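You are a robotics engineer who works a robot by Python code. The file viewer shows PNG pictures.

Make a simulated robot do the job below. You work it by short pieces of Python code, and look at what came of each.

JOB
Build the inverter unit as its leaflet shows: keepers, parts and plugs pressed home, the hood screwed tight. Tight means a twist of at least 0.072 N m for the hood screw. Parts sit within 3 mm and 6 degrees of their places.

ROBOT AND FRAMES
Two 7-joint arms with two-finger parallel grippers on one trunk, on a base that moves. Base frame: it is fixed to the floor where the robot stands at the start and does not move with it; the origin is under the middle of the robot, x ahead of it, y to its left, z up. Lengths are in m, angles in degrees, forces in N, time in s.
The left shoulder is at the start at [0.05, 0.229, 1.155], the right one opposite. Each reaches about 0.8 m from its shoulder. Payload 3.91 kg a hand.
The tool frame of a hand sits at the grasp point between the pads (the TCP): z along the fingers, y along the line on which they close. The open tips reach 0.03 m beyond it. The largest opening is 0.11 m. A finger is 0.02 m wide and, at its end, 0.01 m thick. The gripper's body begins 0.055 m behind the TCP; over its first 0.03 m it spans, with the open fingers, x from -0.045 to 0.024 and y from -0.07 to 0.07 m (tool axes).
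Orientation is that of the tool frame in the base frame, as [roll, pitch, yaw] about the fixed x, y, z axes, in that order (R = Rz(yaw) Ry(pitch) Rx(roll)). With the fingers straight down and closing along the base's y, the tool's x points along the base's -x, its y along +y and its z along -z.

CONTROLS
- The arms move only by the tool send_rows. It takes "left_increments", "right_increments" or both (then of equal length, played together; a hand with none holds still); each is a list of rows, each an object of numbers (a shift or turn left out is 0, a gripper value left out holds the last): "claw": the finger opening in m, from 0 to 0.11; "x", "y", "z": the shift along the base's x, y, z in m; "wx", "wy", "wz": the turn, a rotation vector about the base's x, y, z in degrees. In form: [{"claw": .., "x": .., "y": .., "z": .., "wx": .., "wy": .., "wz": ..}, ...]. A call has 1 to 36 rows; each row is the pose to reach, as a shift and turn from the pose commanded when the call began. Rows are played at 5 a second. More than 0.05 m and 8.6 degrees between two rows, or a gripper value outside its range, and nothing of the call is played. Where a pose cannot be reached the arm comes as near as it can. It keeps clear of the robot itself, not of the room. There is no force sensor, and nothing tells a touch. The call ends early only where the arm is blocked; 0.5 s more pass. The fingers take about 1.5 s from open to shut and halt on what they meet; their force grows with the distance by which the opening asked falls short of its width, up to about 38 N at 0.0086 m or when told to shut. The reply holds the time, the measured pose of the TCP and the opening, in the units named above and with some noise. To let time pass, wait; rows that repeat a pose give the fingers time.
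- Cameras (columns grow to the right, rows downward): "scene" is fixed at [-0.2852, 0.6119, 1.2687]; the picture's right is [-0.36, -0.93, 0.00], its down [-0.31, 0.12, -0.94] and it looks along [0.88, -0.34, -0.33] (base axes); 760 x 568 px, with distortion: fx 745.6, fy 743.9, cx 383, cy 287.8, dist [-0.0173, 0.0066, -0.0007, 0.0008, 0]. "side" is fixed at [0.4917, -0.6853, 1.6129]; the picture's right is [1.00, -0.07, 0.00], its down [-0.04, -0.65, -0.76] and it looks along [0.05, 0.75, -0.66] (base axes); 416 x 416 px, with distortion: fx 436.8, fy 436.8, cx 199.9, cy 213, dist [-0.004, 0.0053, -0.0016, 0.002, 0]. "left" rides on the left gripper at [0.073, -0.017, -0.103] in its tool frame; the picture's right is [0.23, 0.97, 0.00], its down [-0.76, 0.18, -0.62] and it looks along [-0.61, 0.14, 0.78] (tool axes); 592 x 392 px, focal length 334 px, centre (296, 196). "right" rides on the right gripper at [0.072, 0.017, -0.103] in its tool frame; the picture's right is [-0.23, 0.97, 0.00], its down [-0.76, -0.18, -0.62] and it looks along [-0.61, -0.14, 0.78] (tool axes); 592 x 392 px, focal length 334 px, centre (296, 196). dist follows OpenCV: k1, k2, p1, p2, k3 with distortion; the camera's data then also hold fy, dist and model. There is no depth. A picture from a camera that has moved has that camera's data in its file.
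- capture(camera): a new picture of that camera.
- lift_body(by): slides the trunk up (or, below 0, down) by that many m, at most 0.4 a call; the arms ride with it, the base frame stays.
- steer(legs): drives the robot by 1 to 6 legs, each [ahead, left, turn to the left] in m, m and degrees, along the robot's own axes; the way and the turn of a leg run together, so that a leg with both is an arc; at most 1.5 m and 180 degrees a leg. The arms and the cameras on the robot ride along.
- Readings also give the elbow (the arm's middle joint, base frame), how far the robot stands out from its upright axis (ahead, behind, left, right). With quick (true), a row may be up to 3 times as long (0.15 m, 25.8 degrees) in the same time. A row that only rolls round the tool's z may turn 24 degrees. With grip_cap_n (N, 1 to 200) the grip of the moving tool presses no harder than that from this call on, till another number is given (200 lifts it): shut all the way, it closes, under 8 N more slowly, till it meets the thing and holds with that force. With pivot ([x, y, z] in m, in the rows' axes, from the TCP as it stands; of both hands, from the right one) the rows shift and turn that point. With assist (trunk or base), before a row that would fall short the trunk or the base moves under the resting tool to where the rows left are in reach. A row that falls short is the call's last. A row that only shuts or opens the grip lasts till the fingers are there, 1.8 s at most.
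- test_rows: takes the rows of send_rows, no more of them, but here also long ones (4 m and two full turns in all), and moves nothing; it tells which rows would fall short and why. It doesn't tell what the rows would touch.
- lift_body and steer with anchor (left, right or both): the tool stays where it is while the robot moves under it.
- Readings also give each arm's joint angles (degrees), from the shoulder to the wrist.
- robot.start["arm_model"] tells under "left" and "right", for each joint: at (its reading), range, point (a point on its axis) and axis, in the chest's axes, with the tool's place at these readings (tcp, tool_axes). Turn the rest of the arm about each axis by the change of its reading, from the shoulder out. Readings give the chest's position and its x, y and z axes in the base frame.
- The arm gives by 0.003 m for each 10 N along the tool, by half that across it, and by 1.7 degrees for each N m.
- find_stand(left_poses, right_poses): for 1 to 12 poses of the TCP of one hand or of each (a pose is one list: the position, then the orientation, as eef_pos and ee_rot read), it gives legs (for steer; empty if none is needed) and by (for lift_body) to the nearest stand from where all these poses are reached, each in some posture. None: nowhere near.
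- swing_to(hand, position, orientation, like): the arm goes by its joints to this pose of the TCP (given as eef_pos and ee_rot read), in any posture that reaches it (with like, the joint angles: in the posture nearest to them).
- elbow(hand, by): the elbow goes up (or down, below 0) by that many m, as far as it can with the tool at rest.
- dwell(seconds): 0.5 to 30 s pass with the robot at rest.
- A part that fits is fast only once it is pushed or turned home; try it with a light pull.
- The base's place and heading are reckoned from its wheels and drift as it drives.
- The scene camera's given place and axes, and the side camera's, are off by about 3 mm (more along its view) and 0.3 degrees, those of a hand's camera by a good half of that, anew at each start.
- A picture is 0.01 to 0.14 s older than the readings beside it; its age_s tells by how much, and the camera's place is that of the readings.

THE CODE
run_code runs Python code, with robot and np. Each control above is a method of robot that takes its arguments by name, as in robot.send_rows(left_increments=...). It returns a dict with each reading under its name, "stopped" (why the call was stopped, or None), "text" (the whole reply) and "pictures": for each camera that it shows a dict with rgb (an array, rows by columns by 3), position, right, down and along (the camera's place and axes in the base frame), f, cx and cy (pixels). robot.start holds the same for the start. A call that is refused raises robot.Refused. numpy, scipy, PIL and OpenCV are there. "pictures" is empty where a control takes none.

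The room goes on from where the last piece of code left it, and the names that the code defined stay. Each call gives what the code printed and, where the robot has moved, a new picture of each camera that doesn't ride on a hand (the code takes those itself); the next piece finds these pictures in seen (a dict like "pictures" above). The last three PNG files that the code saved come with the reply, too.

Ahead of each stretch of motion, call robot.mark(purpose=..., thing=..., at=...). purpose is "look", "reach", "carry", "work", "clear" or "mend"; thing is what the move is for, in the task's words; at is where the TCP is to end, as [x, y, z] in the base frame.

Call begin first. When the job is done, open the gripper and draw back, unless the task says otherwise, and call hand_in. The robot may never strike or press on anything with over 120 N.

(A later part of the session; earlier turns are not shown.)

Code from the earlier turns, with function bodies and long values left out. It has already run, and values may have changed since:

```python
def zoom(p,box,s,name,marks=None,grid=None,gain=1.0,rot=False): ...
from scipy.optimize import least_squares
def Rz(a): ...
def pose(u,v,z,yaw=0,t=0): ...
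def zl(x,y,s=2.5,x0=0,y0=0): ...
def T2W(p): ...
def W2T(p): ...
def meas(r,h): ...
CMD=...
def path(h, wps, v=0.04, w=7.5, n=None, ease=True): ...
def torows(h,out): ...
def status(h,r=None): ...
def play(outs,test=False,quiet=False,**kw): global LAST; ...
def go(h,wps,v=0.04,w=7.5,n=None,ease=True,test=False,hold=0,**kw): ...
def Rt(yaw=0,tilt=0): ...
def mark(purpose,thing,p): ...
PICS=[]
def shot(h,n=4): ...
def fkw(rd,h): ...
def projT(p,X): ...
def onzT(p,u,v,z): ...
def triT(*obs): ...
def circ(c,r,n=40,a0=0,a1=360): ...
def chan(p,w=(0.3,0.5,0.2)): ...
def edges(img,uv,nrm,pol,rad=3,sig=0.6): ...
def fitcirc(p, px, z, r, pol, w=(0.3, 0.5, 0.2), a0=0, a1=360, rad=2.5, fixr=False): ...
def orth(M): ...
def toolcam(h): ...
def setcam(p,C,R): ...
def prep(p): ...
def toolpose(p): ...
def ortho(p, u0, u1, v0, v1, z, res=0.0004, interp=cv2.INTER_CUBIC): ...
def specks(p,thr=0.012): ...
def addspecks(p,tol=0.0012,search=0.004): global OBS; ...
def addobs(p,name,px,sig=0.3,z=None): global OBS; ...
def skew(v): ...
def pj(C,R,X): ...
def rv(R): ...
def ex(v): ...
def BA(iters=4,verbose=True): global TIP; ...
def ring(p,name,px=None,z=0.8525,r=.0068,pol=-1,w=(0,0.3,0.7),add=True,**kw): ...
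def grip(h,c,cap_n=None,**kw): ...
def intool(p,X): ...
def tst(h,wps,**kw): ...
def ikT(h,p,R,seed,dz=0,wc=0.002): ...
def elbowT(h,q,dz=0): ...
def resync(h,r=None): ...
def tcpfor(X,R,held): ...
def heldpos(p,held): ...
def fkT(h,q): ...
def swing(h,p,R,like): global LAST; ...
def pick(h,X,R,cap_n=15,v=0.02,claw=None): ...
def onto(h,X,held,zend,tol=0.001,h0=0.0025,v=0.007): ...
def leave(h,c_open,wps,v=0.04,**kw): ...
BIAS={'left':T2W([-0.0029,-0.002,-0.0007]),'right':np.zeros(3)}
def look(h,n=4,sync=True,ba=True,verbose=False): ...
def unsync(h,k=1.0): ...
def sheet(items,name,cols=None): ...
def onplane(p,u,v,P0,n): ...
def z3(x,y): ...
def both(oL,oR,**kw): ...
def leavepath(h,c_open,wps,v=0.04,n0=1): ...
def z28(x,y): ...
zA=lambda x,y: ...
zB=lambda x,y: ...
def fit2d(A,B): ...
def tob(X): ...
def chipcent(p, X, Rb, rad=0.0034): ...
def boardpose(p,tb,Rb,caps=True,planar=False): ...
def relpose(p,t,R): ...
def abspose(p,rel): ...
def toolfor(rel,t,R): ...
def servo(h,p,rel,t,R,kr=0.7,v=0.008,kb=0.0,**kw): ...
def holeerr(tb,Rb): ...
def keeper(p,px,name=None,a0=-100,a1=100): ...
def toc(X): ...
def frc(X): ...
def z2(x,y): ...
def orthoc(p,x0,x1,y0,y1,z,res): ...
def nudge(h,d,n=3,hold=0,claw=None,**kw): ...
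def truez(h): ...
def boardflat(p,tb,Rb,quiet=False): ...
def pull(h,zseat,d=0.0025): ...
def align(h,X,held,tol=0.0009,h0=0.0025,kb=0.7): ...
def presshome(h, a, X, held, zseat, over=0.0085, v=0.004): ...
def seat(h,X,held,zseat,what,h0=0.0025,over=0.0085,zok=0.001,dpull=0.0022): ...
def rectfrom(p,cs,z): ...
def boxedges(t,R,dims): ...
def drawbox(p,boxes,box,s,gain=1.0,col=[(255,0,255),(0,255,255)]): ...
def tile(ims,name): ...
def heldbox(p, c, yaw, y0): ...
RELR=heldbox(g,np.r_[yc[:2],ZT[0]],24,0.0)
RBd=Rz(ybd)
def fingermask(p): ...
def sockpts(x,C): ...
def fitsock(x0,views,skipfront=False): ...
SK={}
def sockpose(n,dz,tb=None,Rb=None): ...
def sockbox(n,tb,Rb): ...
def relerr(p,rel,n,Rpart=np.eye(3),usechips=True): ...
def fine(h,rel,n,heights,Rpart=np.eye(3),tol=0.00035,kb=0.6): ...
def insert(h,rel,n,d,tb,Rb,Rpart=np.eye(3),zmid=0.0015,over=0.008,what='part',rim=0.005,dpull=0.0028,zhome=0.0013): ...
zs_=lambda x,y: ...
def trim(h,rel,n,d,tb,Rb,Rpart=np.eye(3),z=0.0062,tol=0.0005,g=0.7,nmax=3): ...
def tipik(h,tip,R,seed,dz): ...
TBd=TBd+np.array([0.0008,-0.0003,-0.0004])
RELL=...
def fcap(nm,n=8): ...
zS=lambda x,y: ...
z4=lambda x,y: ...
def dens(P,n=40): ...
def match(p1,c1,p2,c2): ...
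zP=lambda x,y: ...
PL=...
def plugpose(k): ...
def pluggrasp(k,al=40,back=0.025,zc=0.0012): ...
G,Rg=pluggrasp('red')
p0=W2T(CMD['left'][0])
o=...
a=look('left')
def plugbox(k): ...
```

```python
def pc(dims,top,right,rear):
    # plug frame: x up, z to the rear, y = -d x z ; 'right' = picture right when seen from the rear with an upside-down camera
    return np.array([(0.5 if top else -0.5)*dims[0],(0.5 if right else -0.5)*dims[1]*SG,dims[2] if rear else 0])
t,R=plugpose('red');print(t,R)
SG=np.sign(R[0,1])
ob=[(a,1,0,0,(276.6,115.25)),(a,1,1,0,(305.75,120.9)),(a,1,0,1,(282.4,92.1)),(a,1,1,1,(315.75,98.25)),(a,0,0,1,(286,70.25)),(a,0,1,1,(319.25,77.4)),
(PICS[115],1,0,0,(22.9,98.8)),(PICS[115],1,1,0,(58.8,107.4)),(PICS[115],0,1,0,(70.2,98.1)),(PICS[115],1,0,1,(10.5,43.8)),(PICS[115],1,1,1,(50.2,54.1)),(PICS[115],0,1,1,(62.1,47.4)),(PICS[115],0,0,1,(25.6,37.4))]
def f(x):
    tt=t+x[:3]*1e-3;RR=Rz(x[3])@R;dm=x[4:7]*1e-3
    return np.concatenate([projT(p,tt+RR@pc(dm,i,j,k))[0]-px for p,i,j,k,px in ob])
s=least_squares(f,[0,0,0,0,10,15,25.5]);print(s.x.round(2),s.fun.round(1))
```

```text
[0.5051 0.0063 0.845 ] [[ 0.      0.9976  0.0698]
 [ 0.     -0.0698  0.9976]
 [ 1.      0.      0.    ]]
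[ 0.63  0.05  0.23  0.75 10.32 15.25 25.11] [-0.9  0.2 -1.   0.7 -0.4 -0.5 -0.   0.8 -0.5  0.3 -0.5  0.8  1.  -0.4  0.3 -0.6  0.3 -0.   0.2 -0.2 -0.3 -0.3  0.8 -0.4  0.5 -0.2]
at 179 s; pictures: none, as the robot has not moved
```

```python
def plugpose(k):
    q=PL[k];d=Rz(q['psi'])[:,0];R=np.c_[[0,0,1.],np.cross(-d,[0,0,1.]),-d]
    return np.r_[q['c'],q.get('z',0.8451)]+d*0.0125,R
d=Rz(-93.3)[:,0];fr=t+s.x[:3]*1e-3
PL['red']=dict(c=(fr-d*0.0125)[:2],psi=-93.3,dims=(0.0101,0.0151,0.025),z=0.8451)
G,Rg=pluggrasp('red',back=0.0245,zc=0.0014);print(G)
Rg=Rt(-94,40)
go('left',[(G+[0,0,0.008],Rg,None),(G,Rg,None)],v=0.012)
a=look('left')
drawbox(a,[plugbox('red')],(200,40,400,200),5).save('l.png')
```

```text
[0.5078 0.0424 0.8702]
left t=180.2 meas(T)=[0.5055 0.0421 0.8712] cmd(T)=[0.5078 0.0424 0.8702] err_mm=[-2.3 -0.3  1. ] rot_err=[ 0.19 -0.09  0.26] grip=0.0236 q=[36.4, 52.8, -81.3, 128.5, 59.5, -45.6, -25.2] chestz=1.2303
pic 118 left specks (8, 2, array([0., 0.])) tool(T) [0.5057 0.043  0.8714] -cmd [-2.1  0.6  1.2] bias [0.6 0.2 0.7] rot-cmd [ 0.17 -0.13  0.28] ZT 0.8395
at 180 s; pictures: scene, side, l.png
```

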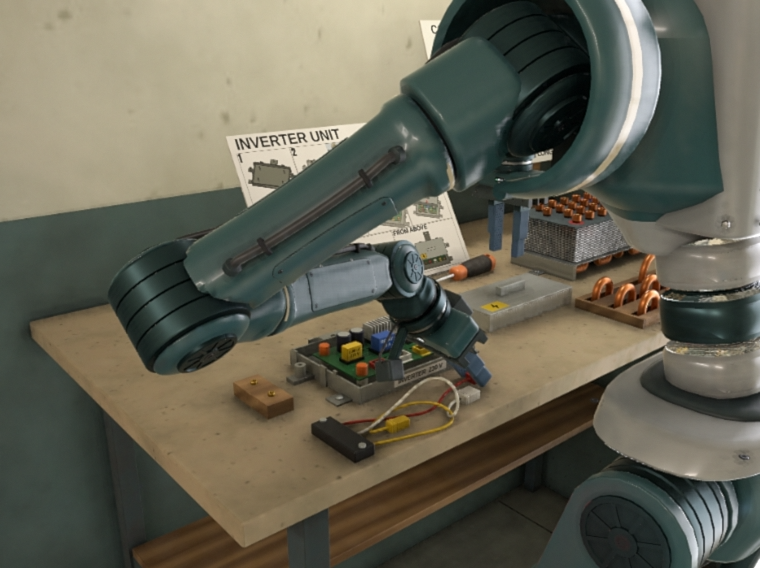

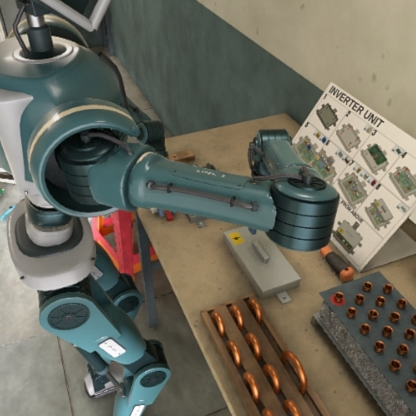

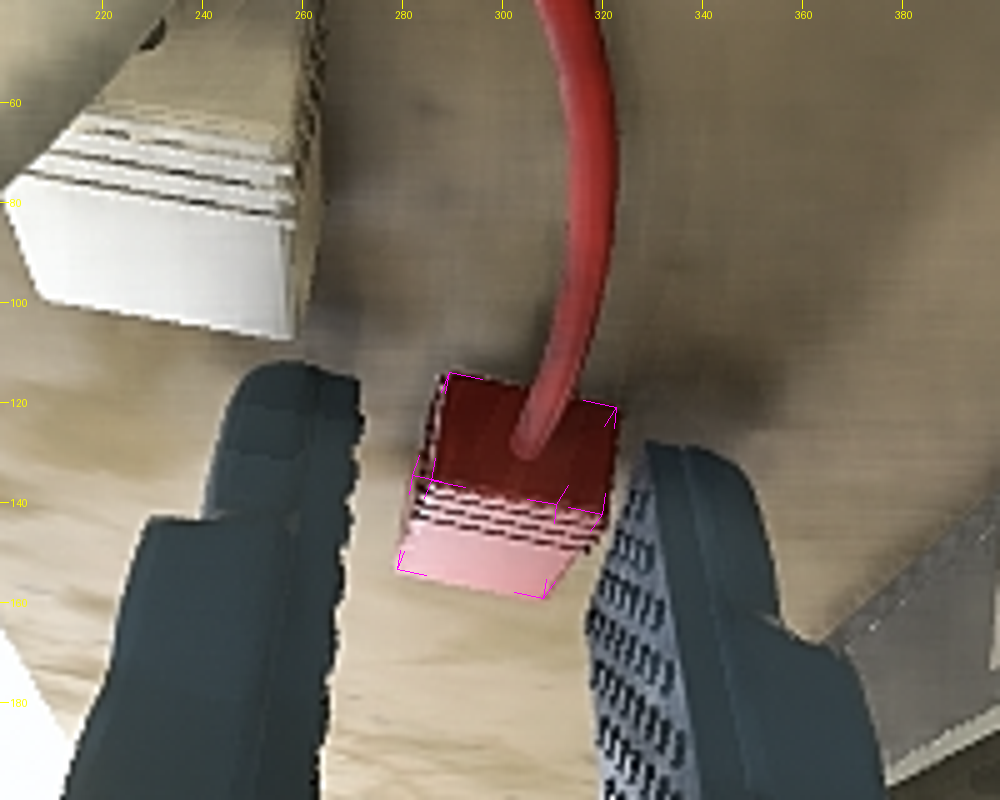

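```python
pick('left',G+[-0.0005,-0.0002,-0.0004],Rg,cap_n=38)
a=look('left')
drawbox(a,[plugbox('red')],(240,80,360,200),8).save('l.png')
print(relpose(a,*plugpose('red')))
```

```text
left t=180.9 meas(T)=[0.5074 0.042  0.8698] cmd(T)=[0.5073 0.0422 0.8698] err_mm=[ 0.1 -0.3  0. ] rot_err=[-0.1  -0.07  0.26] grip=0.0149 q=[36.6, 52.5, -81.3, 128.0, 59.8, -45.6, -25.6] chestz=1.2303
pic 119 left specks (5, 2, array([0., 0.])) tool(T) [0.5081 0.0429 0.8707] -cmd [0.8 0.6 0.9] bias [1.4 0.9 1.6] rot-cmd [ 0.   -0.08  0.28] ZT 0.8394
(array([-0.0116, -0.0001,  0.0431]), array([[-0.6427,  0.0065,  0.7661],
       [ 0.0014,  1.    , -0.0073],
       [-0.7661, -0.0036, -0.6427]]))
at 181 s; pictures: scene, side, l.png
```

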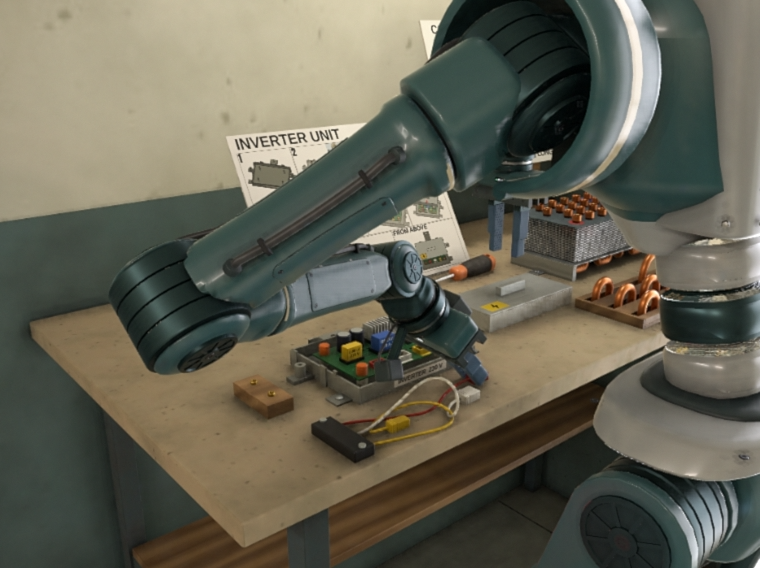

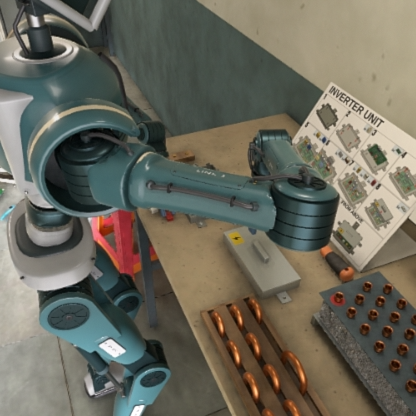

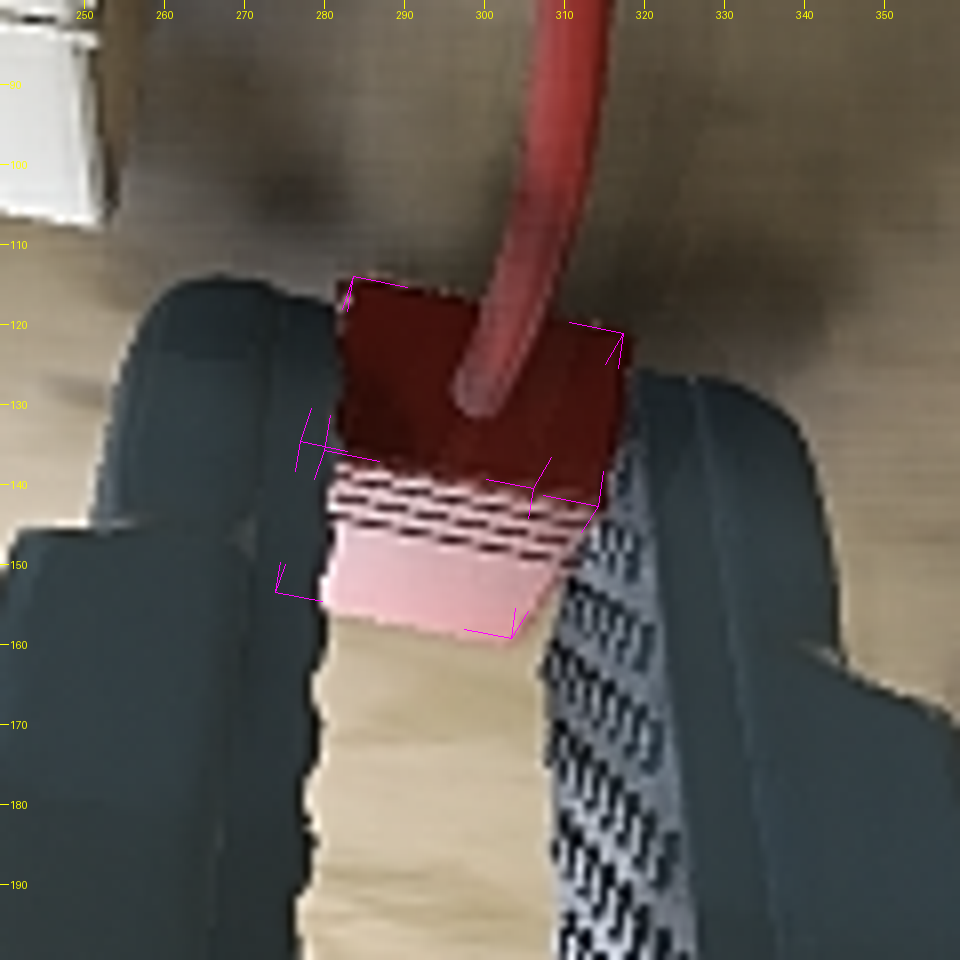

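```python
def squared(rel,y0=0.0):
    t,R=rel[0].copy(),rel[1].copy();t[1]=y0
    e=np.array([0,np.sign(R[1,1]),0.]);R=ex(np.cross(R[:,1],e))@R;return t,R
REL=squared(relpose(a,*plugpose('red')),0.0)
print(REL,RELR[0],RELL[0])
aG=a
def bodypts(c=0.016):
    P=[[x,y,z] for x in(-0.045,0.024) for y in(-0.055,0.055) for z in(-0.055,-0.085)]
    P+=[[x,s*(c/2+e),0.03] for x in(-0.01,0.01) for s in(-1,1) for e in(0,0.01)]
    P+=[[0.073+dx,-0.017+dy,-0.103+dz] for dx in(-.012,.016) for dy in(-.014,.014) for dz in(-.02,.008)]
    return np.array(P)
def report(o,rel=None,c=0.016):
    B=bodypts(c)
    for p,R,_ in o:
        X=W2T(p+B@R.T);s=f"tcp {W2T(p).round(3)} body {X[:8][X[:8,2].argmin()].round(3)} tips {X[8:16][X[8:16,2].argmin()].round(3)} cam {X[16:][X[16:,2].argmin()].round(3)}"
        if rel is not None: s+=f" part {W2T(p+R@rel[0]).round(3)}"
        print(s)
unsync('left')
tI,RI=toolfor(REL,*sockpose('red',0.021));print(tI,np.degrees(rv(RI@Rt(-0.5,-50).T)))
p0=W2T(CMD['left'][0])
o=path('left',[(p0+[0.004,0.003,0.028],Rt(-90,35),None),([0.56,0.078,0.937],Rt(-50,-5),None),(tI+[-0.004,-0.002,0.014],Rt(-5,-46),None),(tI,RI,None)],v=0.03)
report(o,REL);play({'left':o},test=True)
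```

```text
(array([-0.0116,  0.    ,  0.0431]), array([[-0.6427,  0.    ,  0.7661],
       [ 0.    ,  1.    , -0.    ],
       [-0.7661, -0.    , -0.6427]])) [-0.0022  0.      0.0394] [ 0.0001 -0.0002  0.038 ]
[0.6146 0.1129 0.9144] [-0.0021  0.0062 -0.0305]
tcp [0.508 0.043 0.879] body [0.565 0.093 0.907] tips [0.525 0.031 0.85 ] cam [0.511 0.172 0.898] part [0.506 0.007 0.853]
tcp [0.512 0.046 0.899] body [0.566 0.097 0.931] tips [0.529 0.037 0.868] cam [0.507 0.173 0.927] part [0.512 0.012 0.87 ]
tcp [0.516 0.049 0.908] body [0.568 0.102 0.942] tips [0.534 0.044 0.876] cam [0.503 0.172 0.946] part [0.518 0.018 0.876]
tcp [0.522 0.053 0.915] body [0.57  0.107 0.953] tips [0.539 0.052 0.883] cam [0.5   0.171 0.964] part [0.525 0.024 0.881]
tcp [0.527 0.057 0.922] body [0.572 0.111 0.962] tips [0.543 0.06  0.889] cam [0.498 0.169 0.981] part [0.532 0.031 0.885]
tcp [0.534 0.061 0.927] body [0.575 0.116 0.97 ] tips [0.548 0.068 0.894] cam [0.497 0.165 0.995] part [0.539 0.039 0.889]
tcp [0.54  0.065 0.931] body [0.579 0.119 0.978] tips [0.553 0.076 0.899] cam [0.498 0.161 1.009] part [0.546 0.046 0.891]
tcp [0.546 0.069 0.934] body [0.582 0.123 0.984] tips [0.557 0.083 0.903] cam [0.499 0.155 1.02 ] part [0.552 0.054 0.893]
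tcp [0.552 0.073 0.936] body [0.585 0.125 0.989] tips [0.561 0.091 0.905] cam [0.502 0.148 1.03 ] part [0.558 0.062 0.893]
tcp [0.558 0.077 0.937] body [0.632 0.074 0.988] tips [0.577 0.082 0.906] cam [0.522 0.118 1.036] part [0.564 0.07  0.893]
tcp [0.564 0.081 0.937] body [0.641 0.081 0.984] tips [0.581 0.089 0.905] cam [0.531 0.114 1.04 ] part [0.567 0.076 0.893]
tcp [0.57  0.085 0.937] body [0.65  0.09  0.978] tips [0.583 0.095 0.905] cam [0.542 0.112 1.043] part [0.57  0.082 0.892]
tcp [0.576 0.089 0.936] body [0.658 0.099 0.972] tips [0.586 0.101 0.904] cam [0.554 0.11  1.045] part [0.573 0.088 0.892]
tcp [0.582 0.093 0.936] body [0.665 0.109 0.966] tips [0.588 0.107 0.903] cam [0.566 0.108 1.047] part [0.576 0.093 0.892]
tcp [0.587 0.097 0.935] body [0.671 0.119 0.96 ] tips [0.591 0.113 0.903] cam [0.579 0.107 1.047] part [0.578 0.098 0.892]
tcp [0.593 0.1   0.934] body [0.676 0.128 0.954] tips [0.592 0.118 0.902] cam [0.592 0.106 1.047] part [0.581 0.102 0.891]
tcp [0.599 0.104 0.933] body [0.68  0.138 0.948] tips [0.594 0.122 0.902] cam [0.605 0.105 1.046] part [0.583 0.106 0.891]
tcp [0.604 0.107 0.931] body [0.683 0.148 0.942] tips [0.596 0.126 0.901] cam [0.618 0.105 1.043] part [0.585 0.109 0.891]
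tcp [0.609 0.11  0.929] body [0.685 0.157 0.936] tips [0.597 0.129 0.901] cam [0.632 0.106 1.04 ] part [0.587 0.112 0.89 ]
tcp [0.613 0.112 0.921] body [0.686 0.165 0.923] tips [0.598 0.131 0.893] cam [0.644 0.108 1.029] part [0.589 0.113 0.884]
tcp [0.615 0.113 0.914] body [0.686 0.167 0.915] tips [0.598 0.131 0.887] cam [0.648 0.11  1.022] part [0.589 0.113 0.878]
every row is in reach
at 181 s; pictures: scene, side
```

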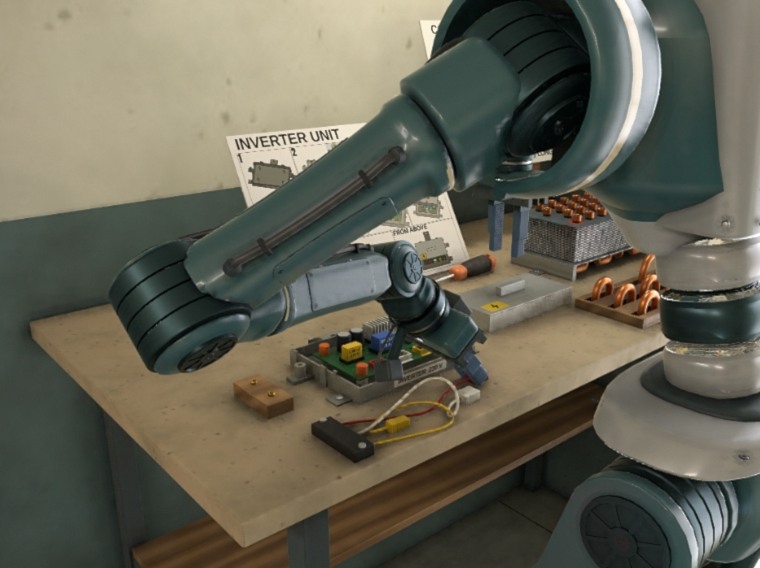

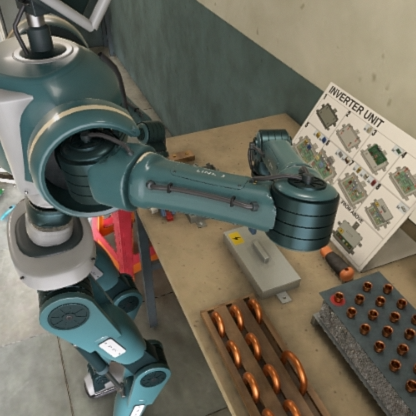

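```python
mark('carry','red plug',toolfor(REL,*sockpose('red',0.0))[0])
play({'left':o})
a=look('left');d,r,tb,Rb=relerr(a,REL,'red')
zoom(a,(0,0,592,392),2,'l2.png')
drawbox(a,[(*abspose(a,REL),PL['red']['dims']),sockbox('red',tb,Rb)],(240,80,360,200),8).save('l.png')
```

```text
left t=185.6 meas(T)=[0.6153 0.1138 0.9156] cmd(T)=[0.6146 0.1129 0.9144] err_mm=[0.7 0.8 1.2] rot_err=[0.   0.09 0.13] grip=0.0149 q=[69.8, 25.6, -94.6, 76.1, 114.1, -104.8, 51.9] chestz=1.2311
pic 120 left specks (64, 47, array([ 1.4, -0.3])) tool(T) [0.6161 0.1139 0.9158] -cmd [1.5 0.9 1.4] bias [1.5 0.9 1.4] rot-cmd [-0.    0.04  0.07] ZT 0.8397
  red: off mm [ 1.5   0.05 21.98] rot [-0.    0.04 -0.15] (board [0.12 1.02 0.45])
at 186 s; pictures: scene, side, l2.png, l.png
```

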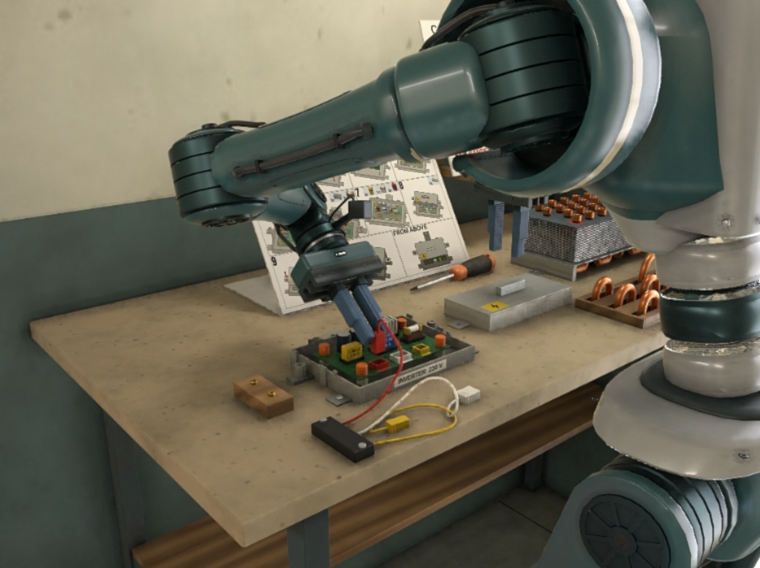

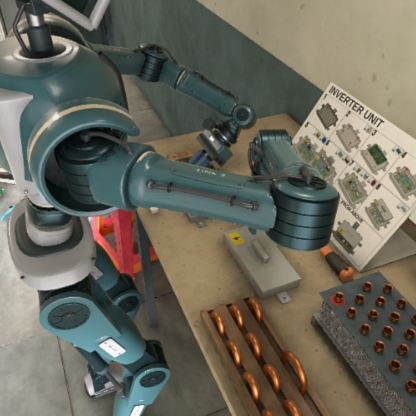

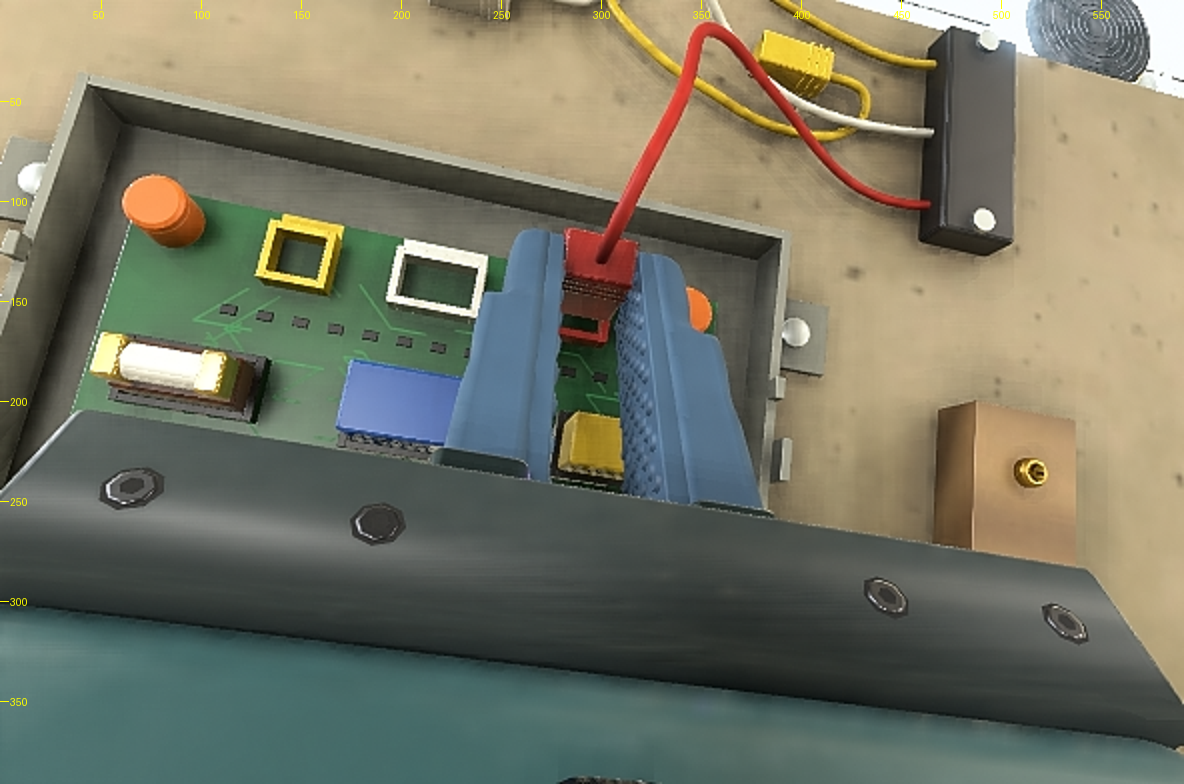

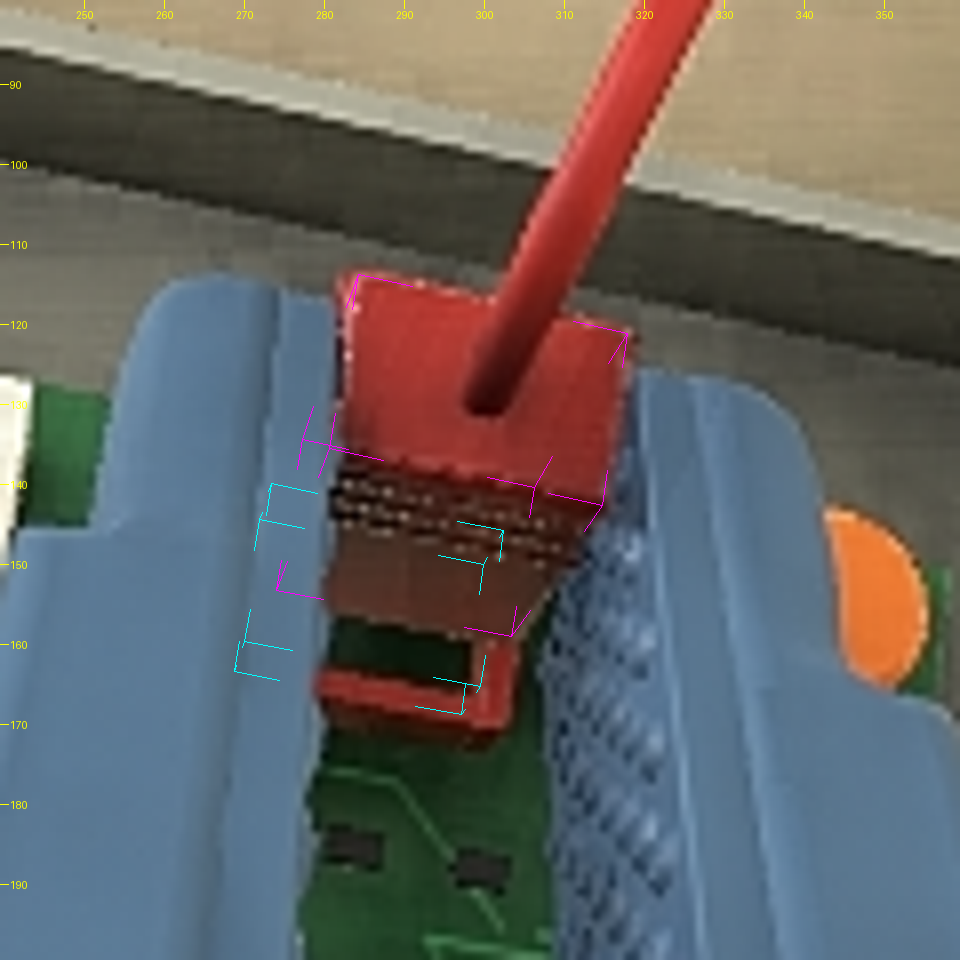

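```python
tile([drawbox(a,[sockbox('yellow',tb,Rb)],(120,100,180,155),10,gain=1.0),drawbox(a,[sockbox('white',tb,Rb)],(188,110,248,165),10,gain=0.9)],'l2.png')
tile([zoom(a,(270,140,320,185),12,'tmp.jpg',gain=2.2),drawbox(a,[(*abspose(a,REL),PL['red']['dims']),sockbox('red',tb,Rb)],(270,140,320,185),12,gain=2.2)],'l.png')
```

```text
at 186 s; pictures: l2.png, l.png
```

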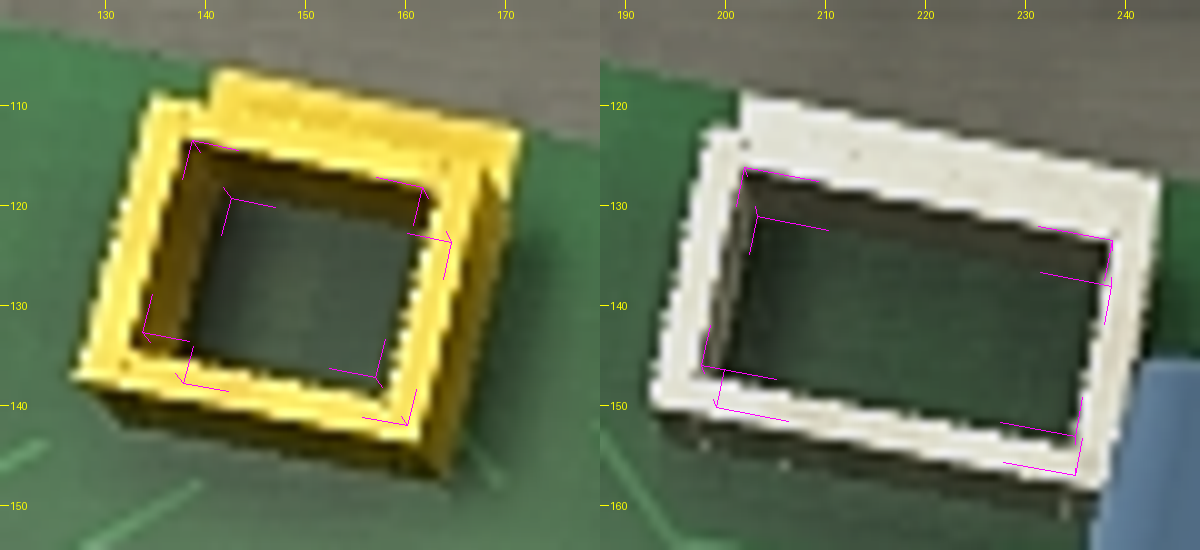

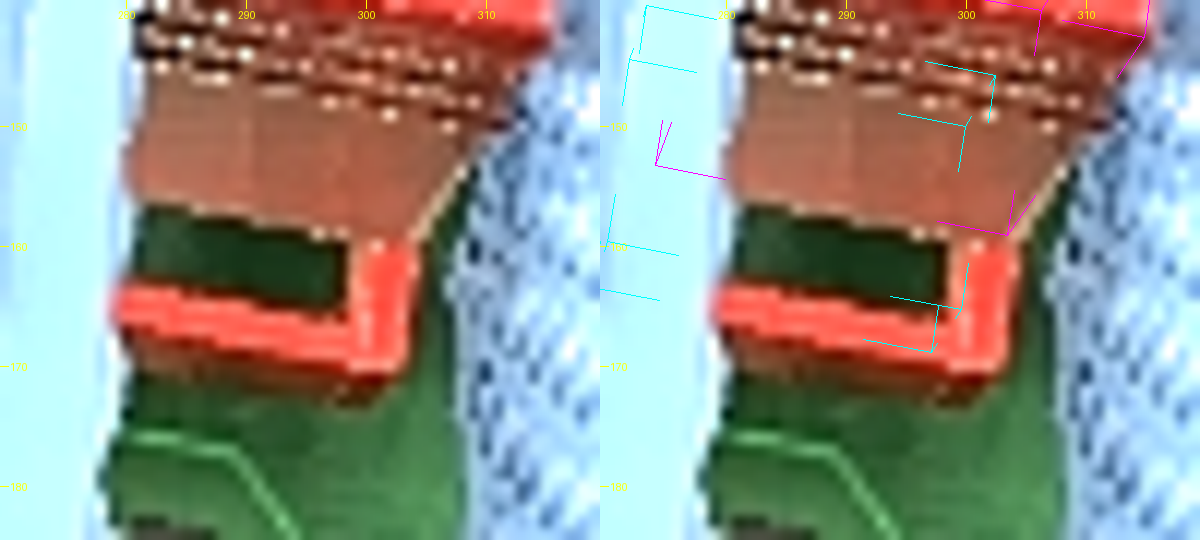

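```python
for nm,cs in dict(white=[(201.3,126.3),(238.3,133.5),(234.7,154.0),(197.3,146.8)],yellow=[(137.8,113.3),(163,118.7),(157.5,139.8),(132.5,134.3)],red=[(299.6,166.3)]).items():
    Q=np.array([Rb.T@(onzT(a,*c,tb[2]+0.0073)-tb) for c in cs])*1000;print(nm,Q.round(2).tolist(),Q.mean(0).round(2))
```

```text
white [[-42.63, -9.9, 7.3], [-42.75, 9.78, 7.3], [-31.04, 9.94, 7.3], [-31.06, -9.68, 7.3]] [-36.87   0.03   7.3 ]
yellow [[-42.77, -42.36, 7.3], [-42.58, -29.65, 7.3], [-30.72, -29.83, 7.3], [-31.1, -42.27, 7.3]] [-36.79 -36.03   7.3 ]
red [[-31.12, 45.51, 7.3]] [-31.12  45.51   7.3 ]
at 186 s; pictures: none, as the robot has not moved
```

```python
SK['red']=np.array([-0.0369,0.0372,0.0058,0.0083,0.002,0.0073]);SK['white']=np.array([-0.0369,0.0001,0.0058,0.0098,0.002,0.0073]);SK['yellow']=np.array([-0.0369,-0.036,0.0058,0.0063,0.002,0.0073])
REL=(REL[0]+REL[1][:,0]*0.0003,REL[1])
d,r,tb,Rb=relerr(a,REL,'red')
nudge('left',Rb@np.array([-d[0]*0.7,-d[1]*0.7,0.0098-d[2]]),n=2)
a=look('left');d,r,tb,Rb=relerr(a,REL,'red')
a,d,tb,Rb=trim('left',REL,'red',d,tb,Rb,z=0.0092,tol=0.00055)
tile([zoom(a,(270,105,325,185),10,'tmp.jpg',gain=1.8),drawbox(a,[(*abspose(a,REL),PL['red']['dims']),sockbox('red',tb,Rb)],(270,105,325,185),10,gain=1.8)],'l.png')
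```

```text
red: off mm [ 1.4   0.05 21.98] rot [-0.    0.04 -0.15] (board [0.12 1.02 0.45])
left t=186.4 meas(T)=[0.6145 0.1145 0.9026] cmd(T)=[0.6151 0.1139 0.9036] err_mm=[-0.6  0.6 -1. ] rot_err=[-0.07 -0.11  0.11] grip=0.0149 q=[68.5, 25.0, -95.0, 74.7, 113.0, -104.0, 50.7] chestz=1.2311
pic 121 left specks (50, 34, array([ 1.3, -1.8])) tool(T) [0.6144 0.114  0.9027] -cmd [-0.7  0.1 -1. ] bias [0.8 1.  0.4] rot-cmd [-0.07 -0.08  0.12] ZT 0.8399
  red: off mm [-0.04  0.18  8.8 ] rot [-0.07 -0.08 -0.05] (board [-0.03  0.85  0.44])
at 186 s; pictures: scene, side, l.png
```

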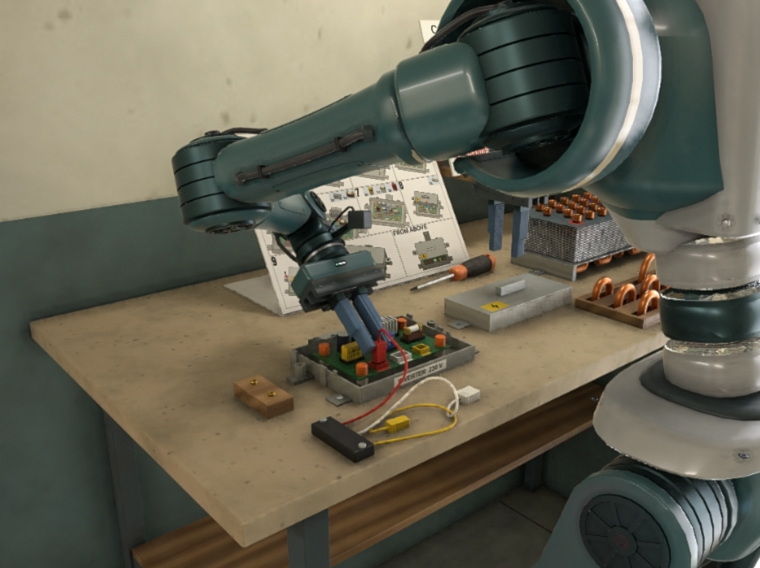

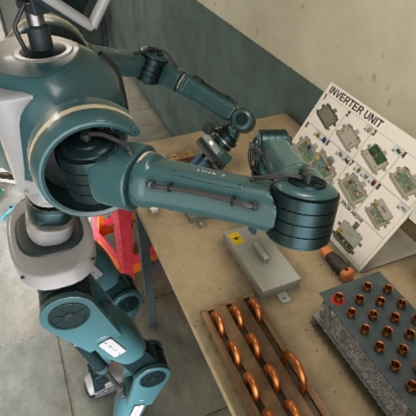

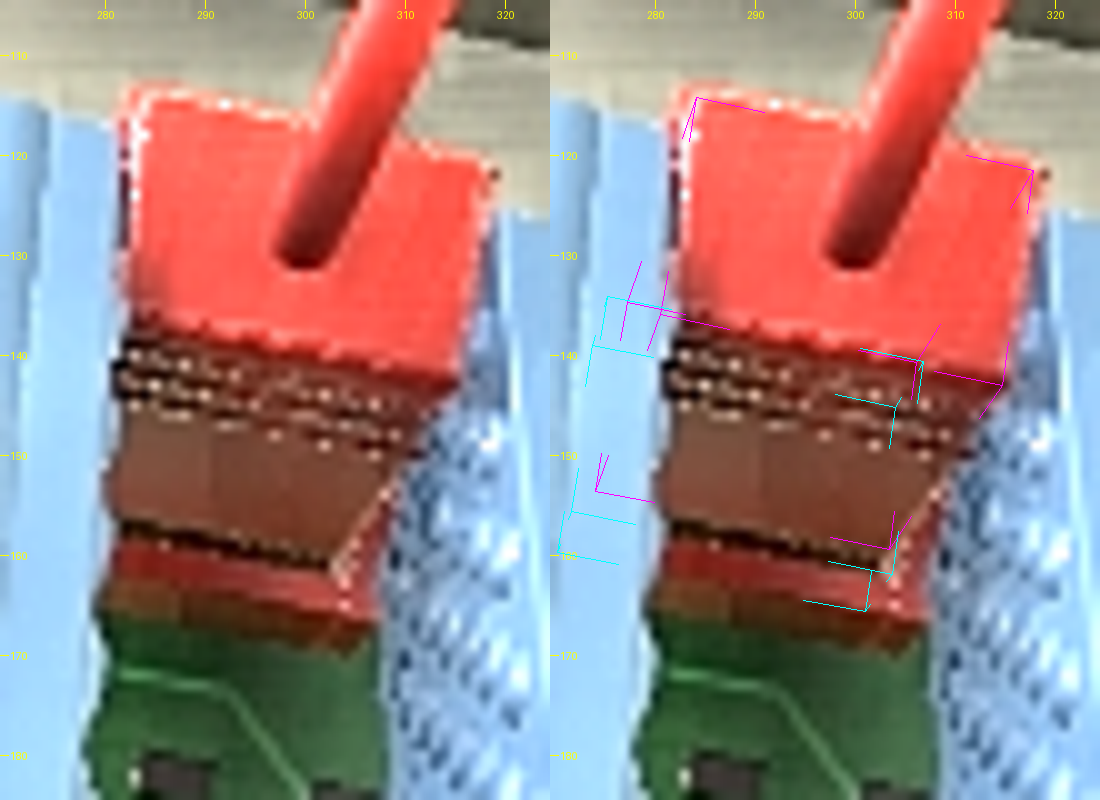

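```python
b0=BIAS['left'].copy()
nudge('left',Rb@np.array([-d[0]*0.8,-d[1]*0.8,0.002-d[2]]),n=3)
a=look('left');d,r,tb,Rb=relerr(a,REL,'red')
def showplug(a,k,tb,Rb,name='l.png',gain=1.8):
    tile([zoom(a,(268,103,328,183),10,'tmp.jpg',gain=gain),drawbox(a,[(*abspose(a,REL),PL[k]['dims']),sockbox(k,tb,Rb)],(268,103,328,183),10,gain=gain)],name)
showplug(a,'red',tb,Rb)
```

```text
left t=187.3 meas(T)=[0.615  0.1146 0.899 ] cmd(T)=[0.6145 0.1138 0.8959] err_mm=[0.6 0.8 3.1] rot_err=[-0.12  0.29 -0.02] grip=0.0149 q=[68.1, 24.6, -95.1, 73.8, 112.8, -104.2, 50.1] chestz=1.2312
pic 122 left specks (49, 35, array([-0.3, -0.2])) tool(T) [0.6146 0.114  0.8993] -cmd [0.2 0.1 3.5] bias [1.  1.2 3.9] rot-cmd [-0.11  0.3  -0.01] ZT 0.8398
  red: off mm [-0.15  0.16  5.64] rot [-0.11  0.3  -0.2 ] (board [0.04 0.91 0.42])
at 187 s; pictures: scene, side, l.png
```

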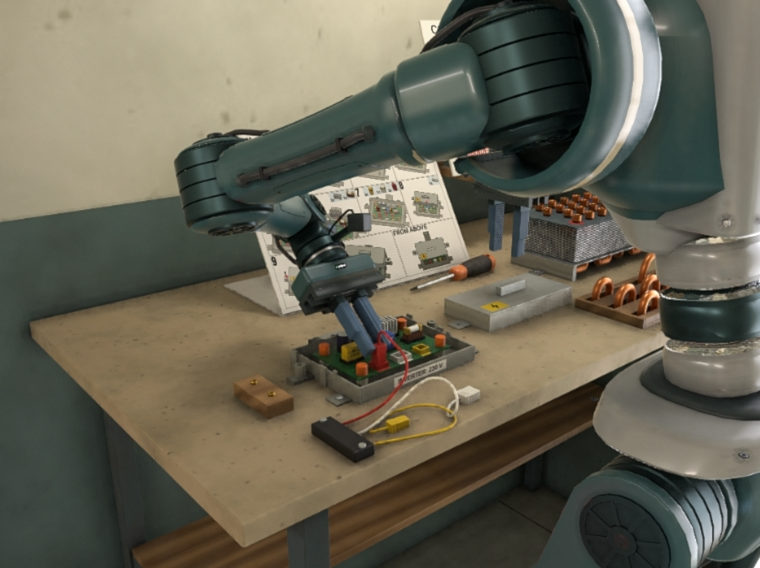

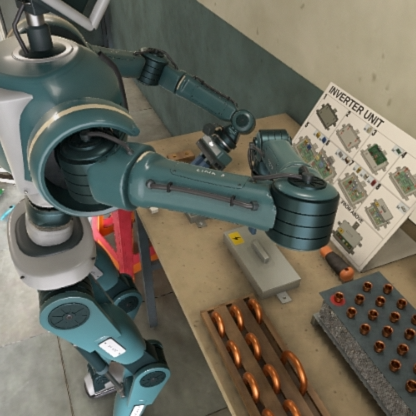

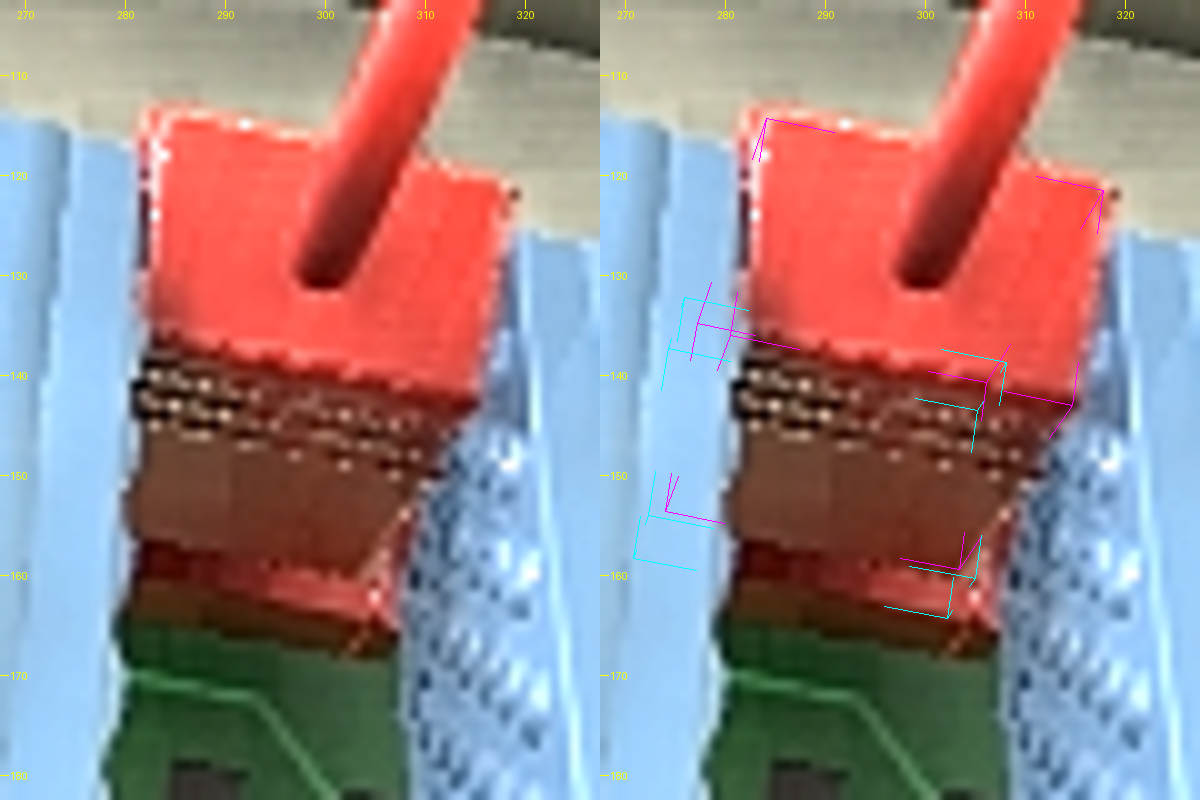

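```python
p=PICS[117]
def outer(n,tb,Rb,h=None): return (sockpose(n,0,tb,Rb)[0],Rb,((SK[n][2]+SK[n][4])*2,(SK[n][3]+SK[n][4])*2,h or SK[n][5]))
drawbox(p,[outer('yellow',TBd,RBd),outer('white',TBd,RBd)],(445,60,592,170),8).save('l.png')
S=fcap('scene',12)
tile([zoom(S,(360,325,400,380),14,'tmp.jpg',gain=1.6),drawbox(S,[(*abspose(a,REL),PL['red']['dims']),outer('red',tb,Rb)],(360,325,400,380),14,gain=1.6)],'s.png')
tile([zoom(PICS[i],(276,148,314,174),12,'tmp.jpg',gain=2.6) for i in(120,121,122)],'l2.png')
```

```text
at 187 s; pictures: l.png, s.png, l2.png
```

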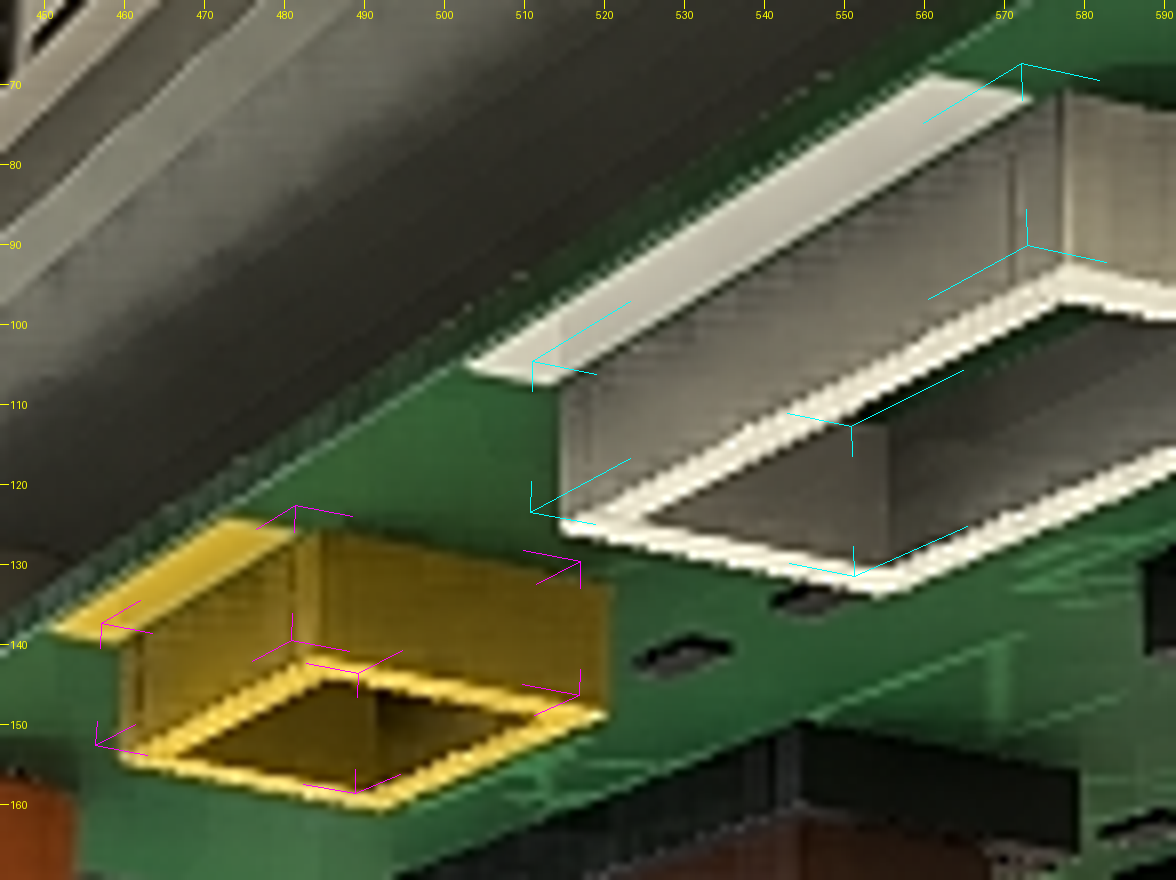

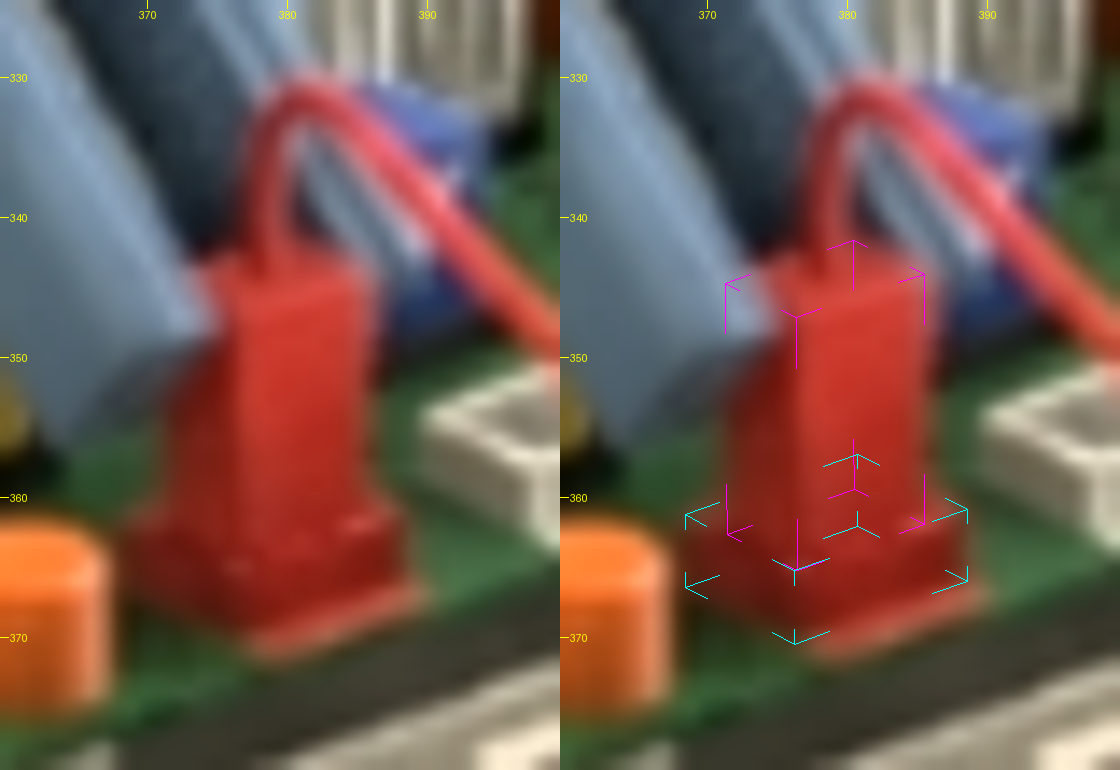

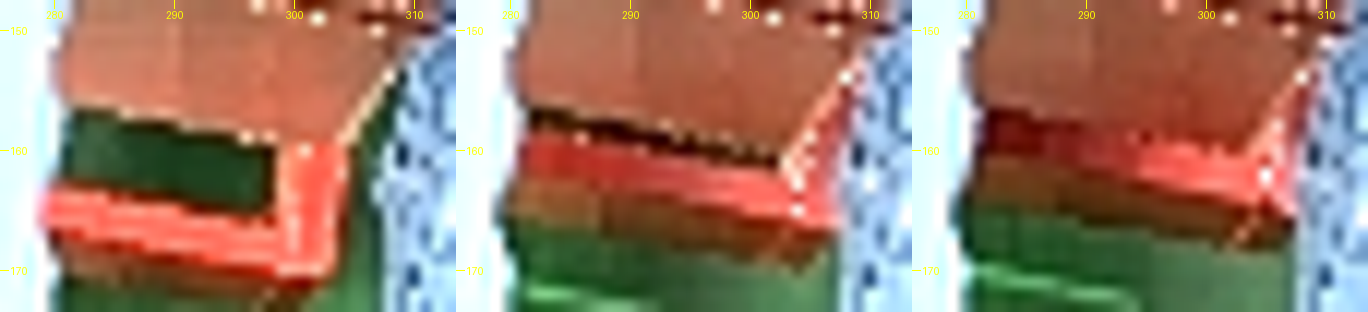

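```python
REL=(REL[0]+REL[1][:,0]*0.0005+REL[1][:,2]*0.0012,REL[1])
mark('mend','red plug',toolfor(REL,*sockpose('red',0.002))[0])
p0=W2T(CMD['left'][0]);ld=(BIAS['left']-b0)[2];print(ld)
go('left',[(p0+[-0.0004,0,ld+0.0006],None,None)],n=2,ease=False)
a=look('left');d,r,tb,Rb=relerr(a,REL,'red')
showplug(a,'red',tb,Rb)
```

```text
0.00345782809253381
left t=188.2 meas(T)=[0.6131 0.1127 0.8991] cmd(T)=[0.6142 0.114  0.9034] err_mm=[-1.1 -1.2 -4.3] rot_err=[-0.13 -0.11  0.18] grip=0.0149 q=[68.2, 25.1, -95.0, 74.9, 112.6, -103.6, 50.7] chestz=1.231
pic 123 left specks (50, 37, array([-0.3,  1.5])) tool(T) [0.6135 0.1141 0.8995] -cmd [-0.7  0.2 -3.9] bias [0.2 1.3 0. ] rot-cmd [-0.14 -0.14  0.14] ZT 0.8398
  red: off mm [0.4  0.16 6.68] rot [-0.13 -0.14 -0.02] (board [-0.91  0.95  0.59])
at 188 s; pictures: scene, side, l.png
```

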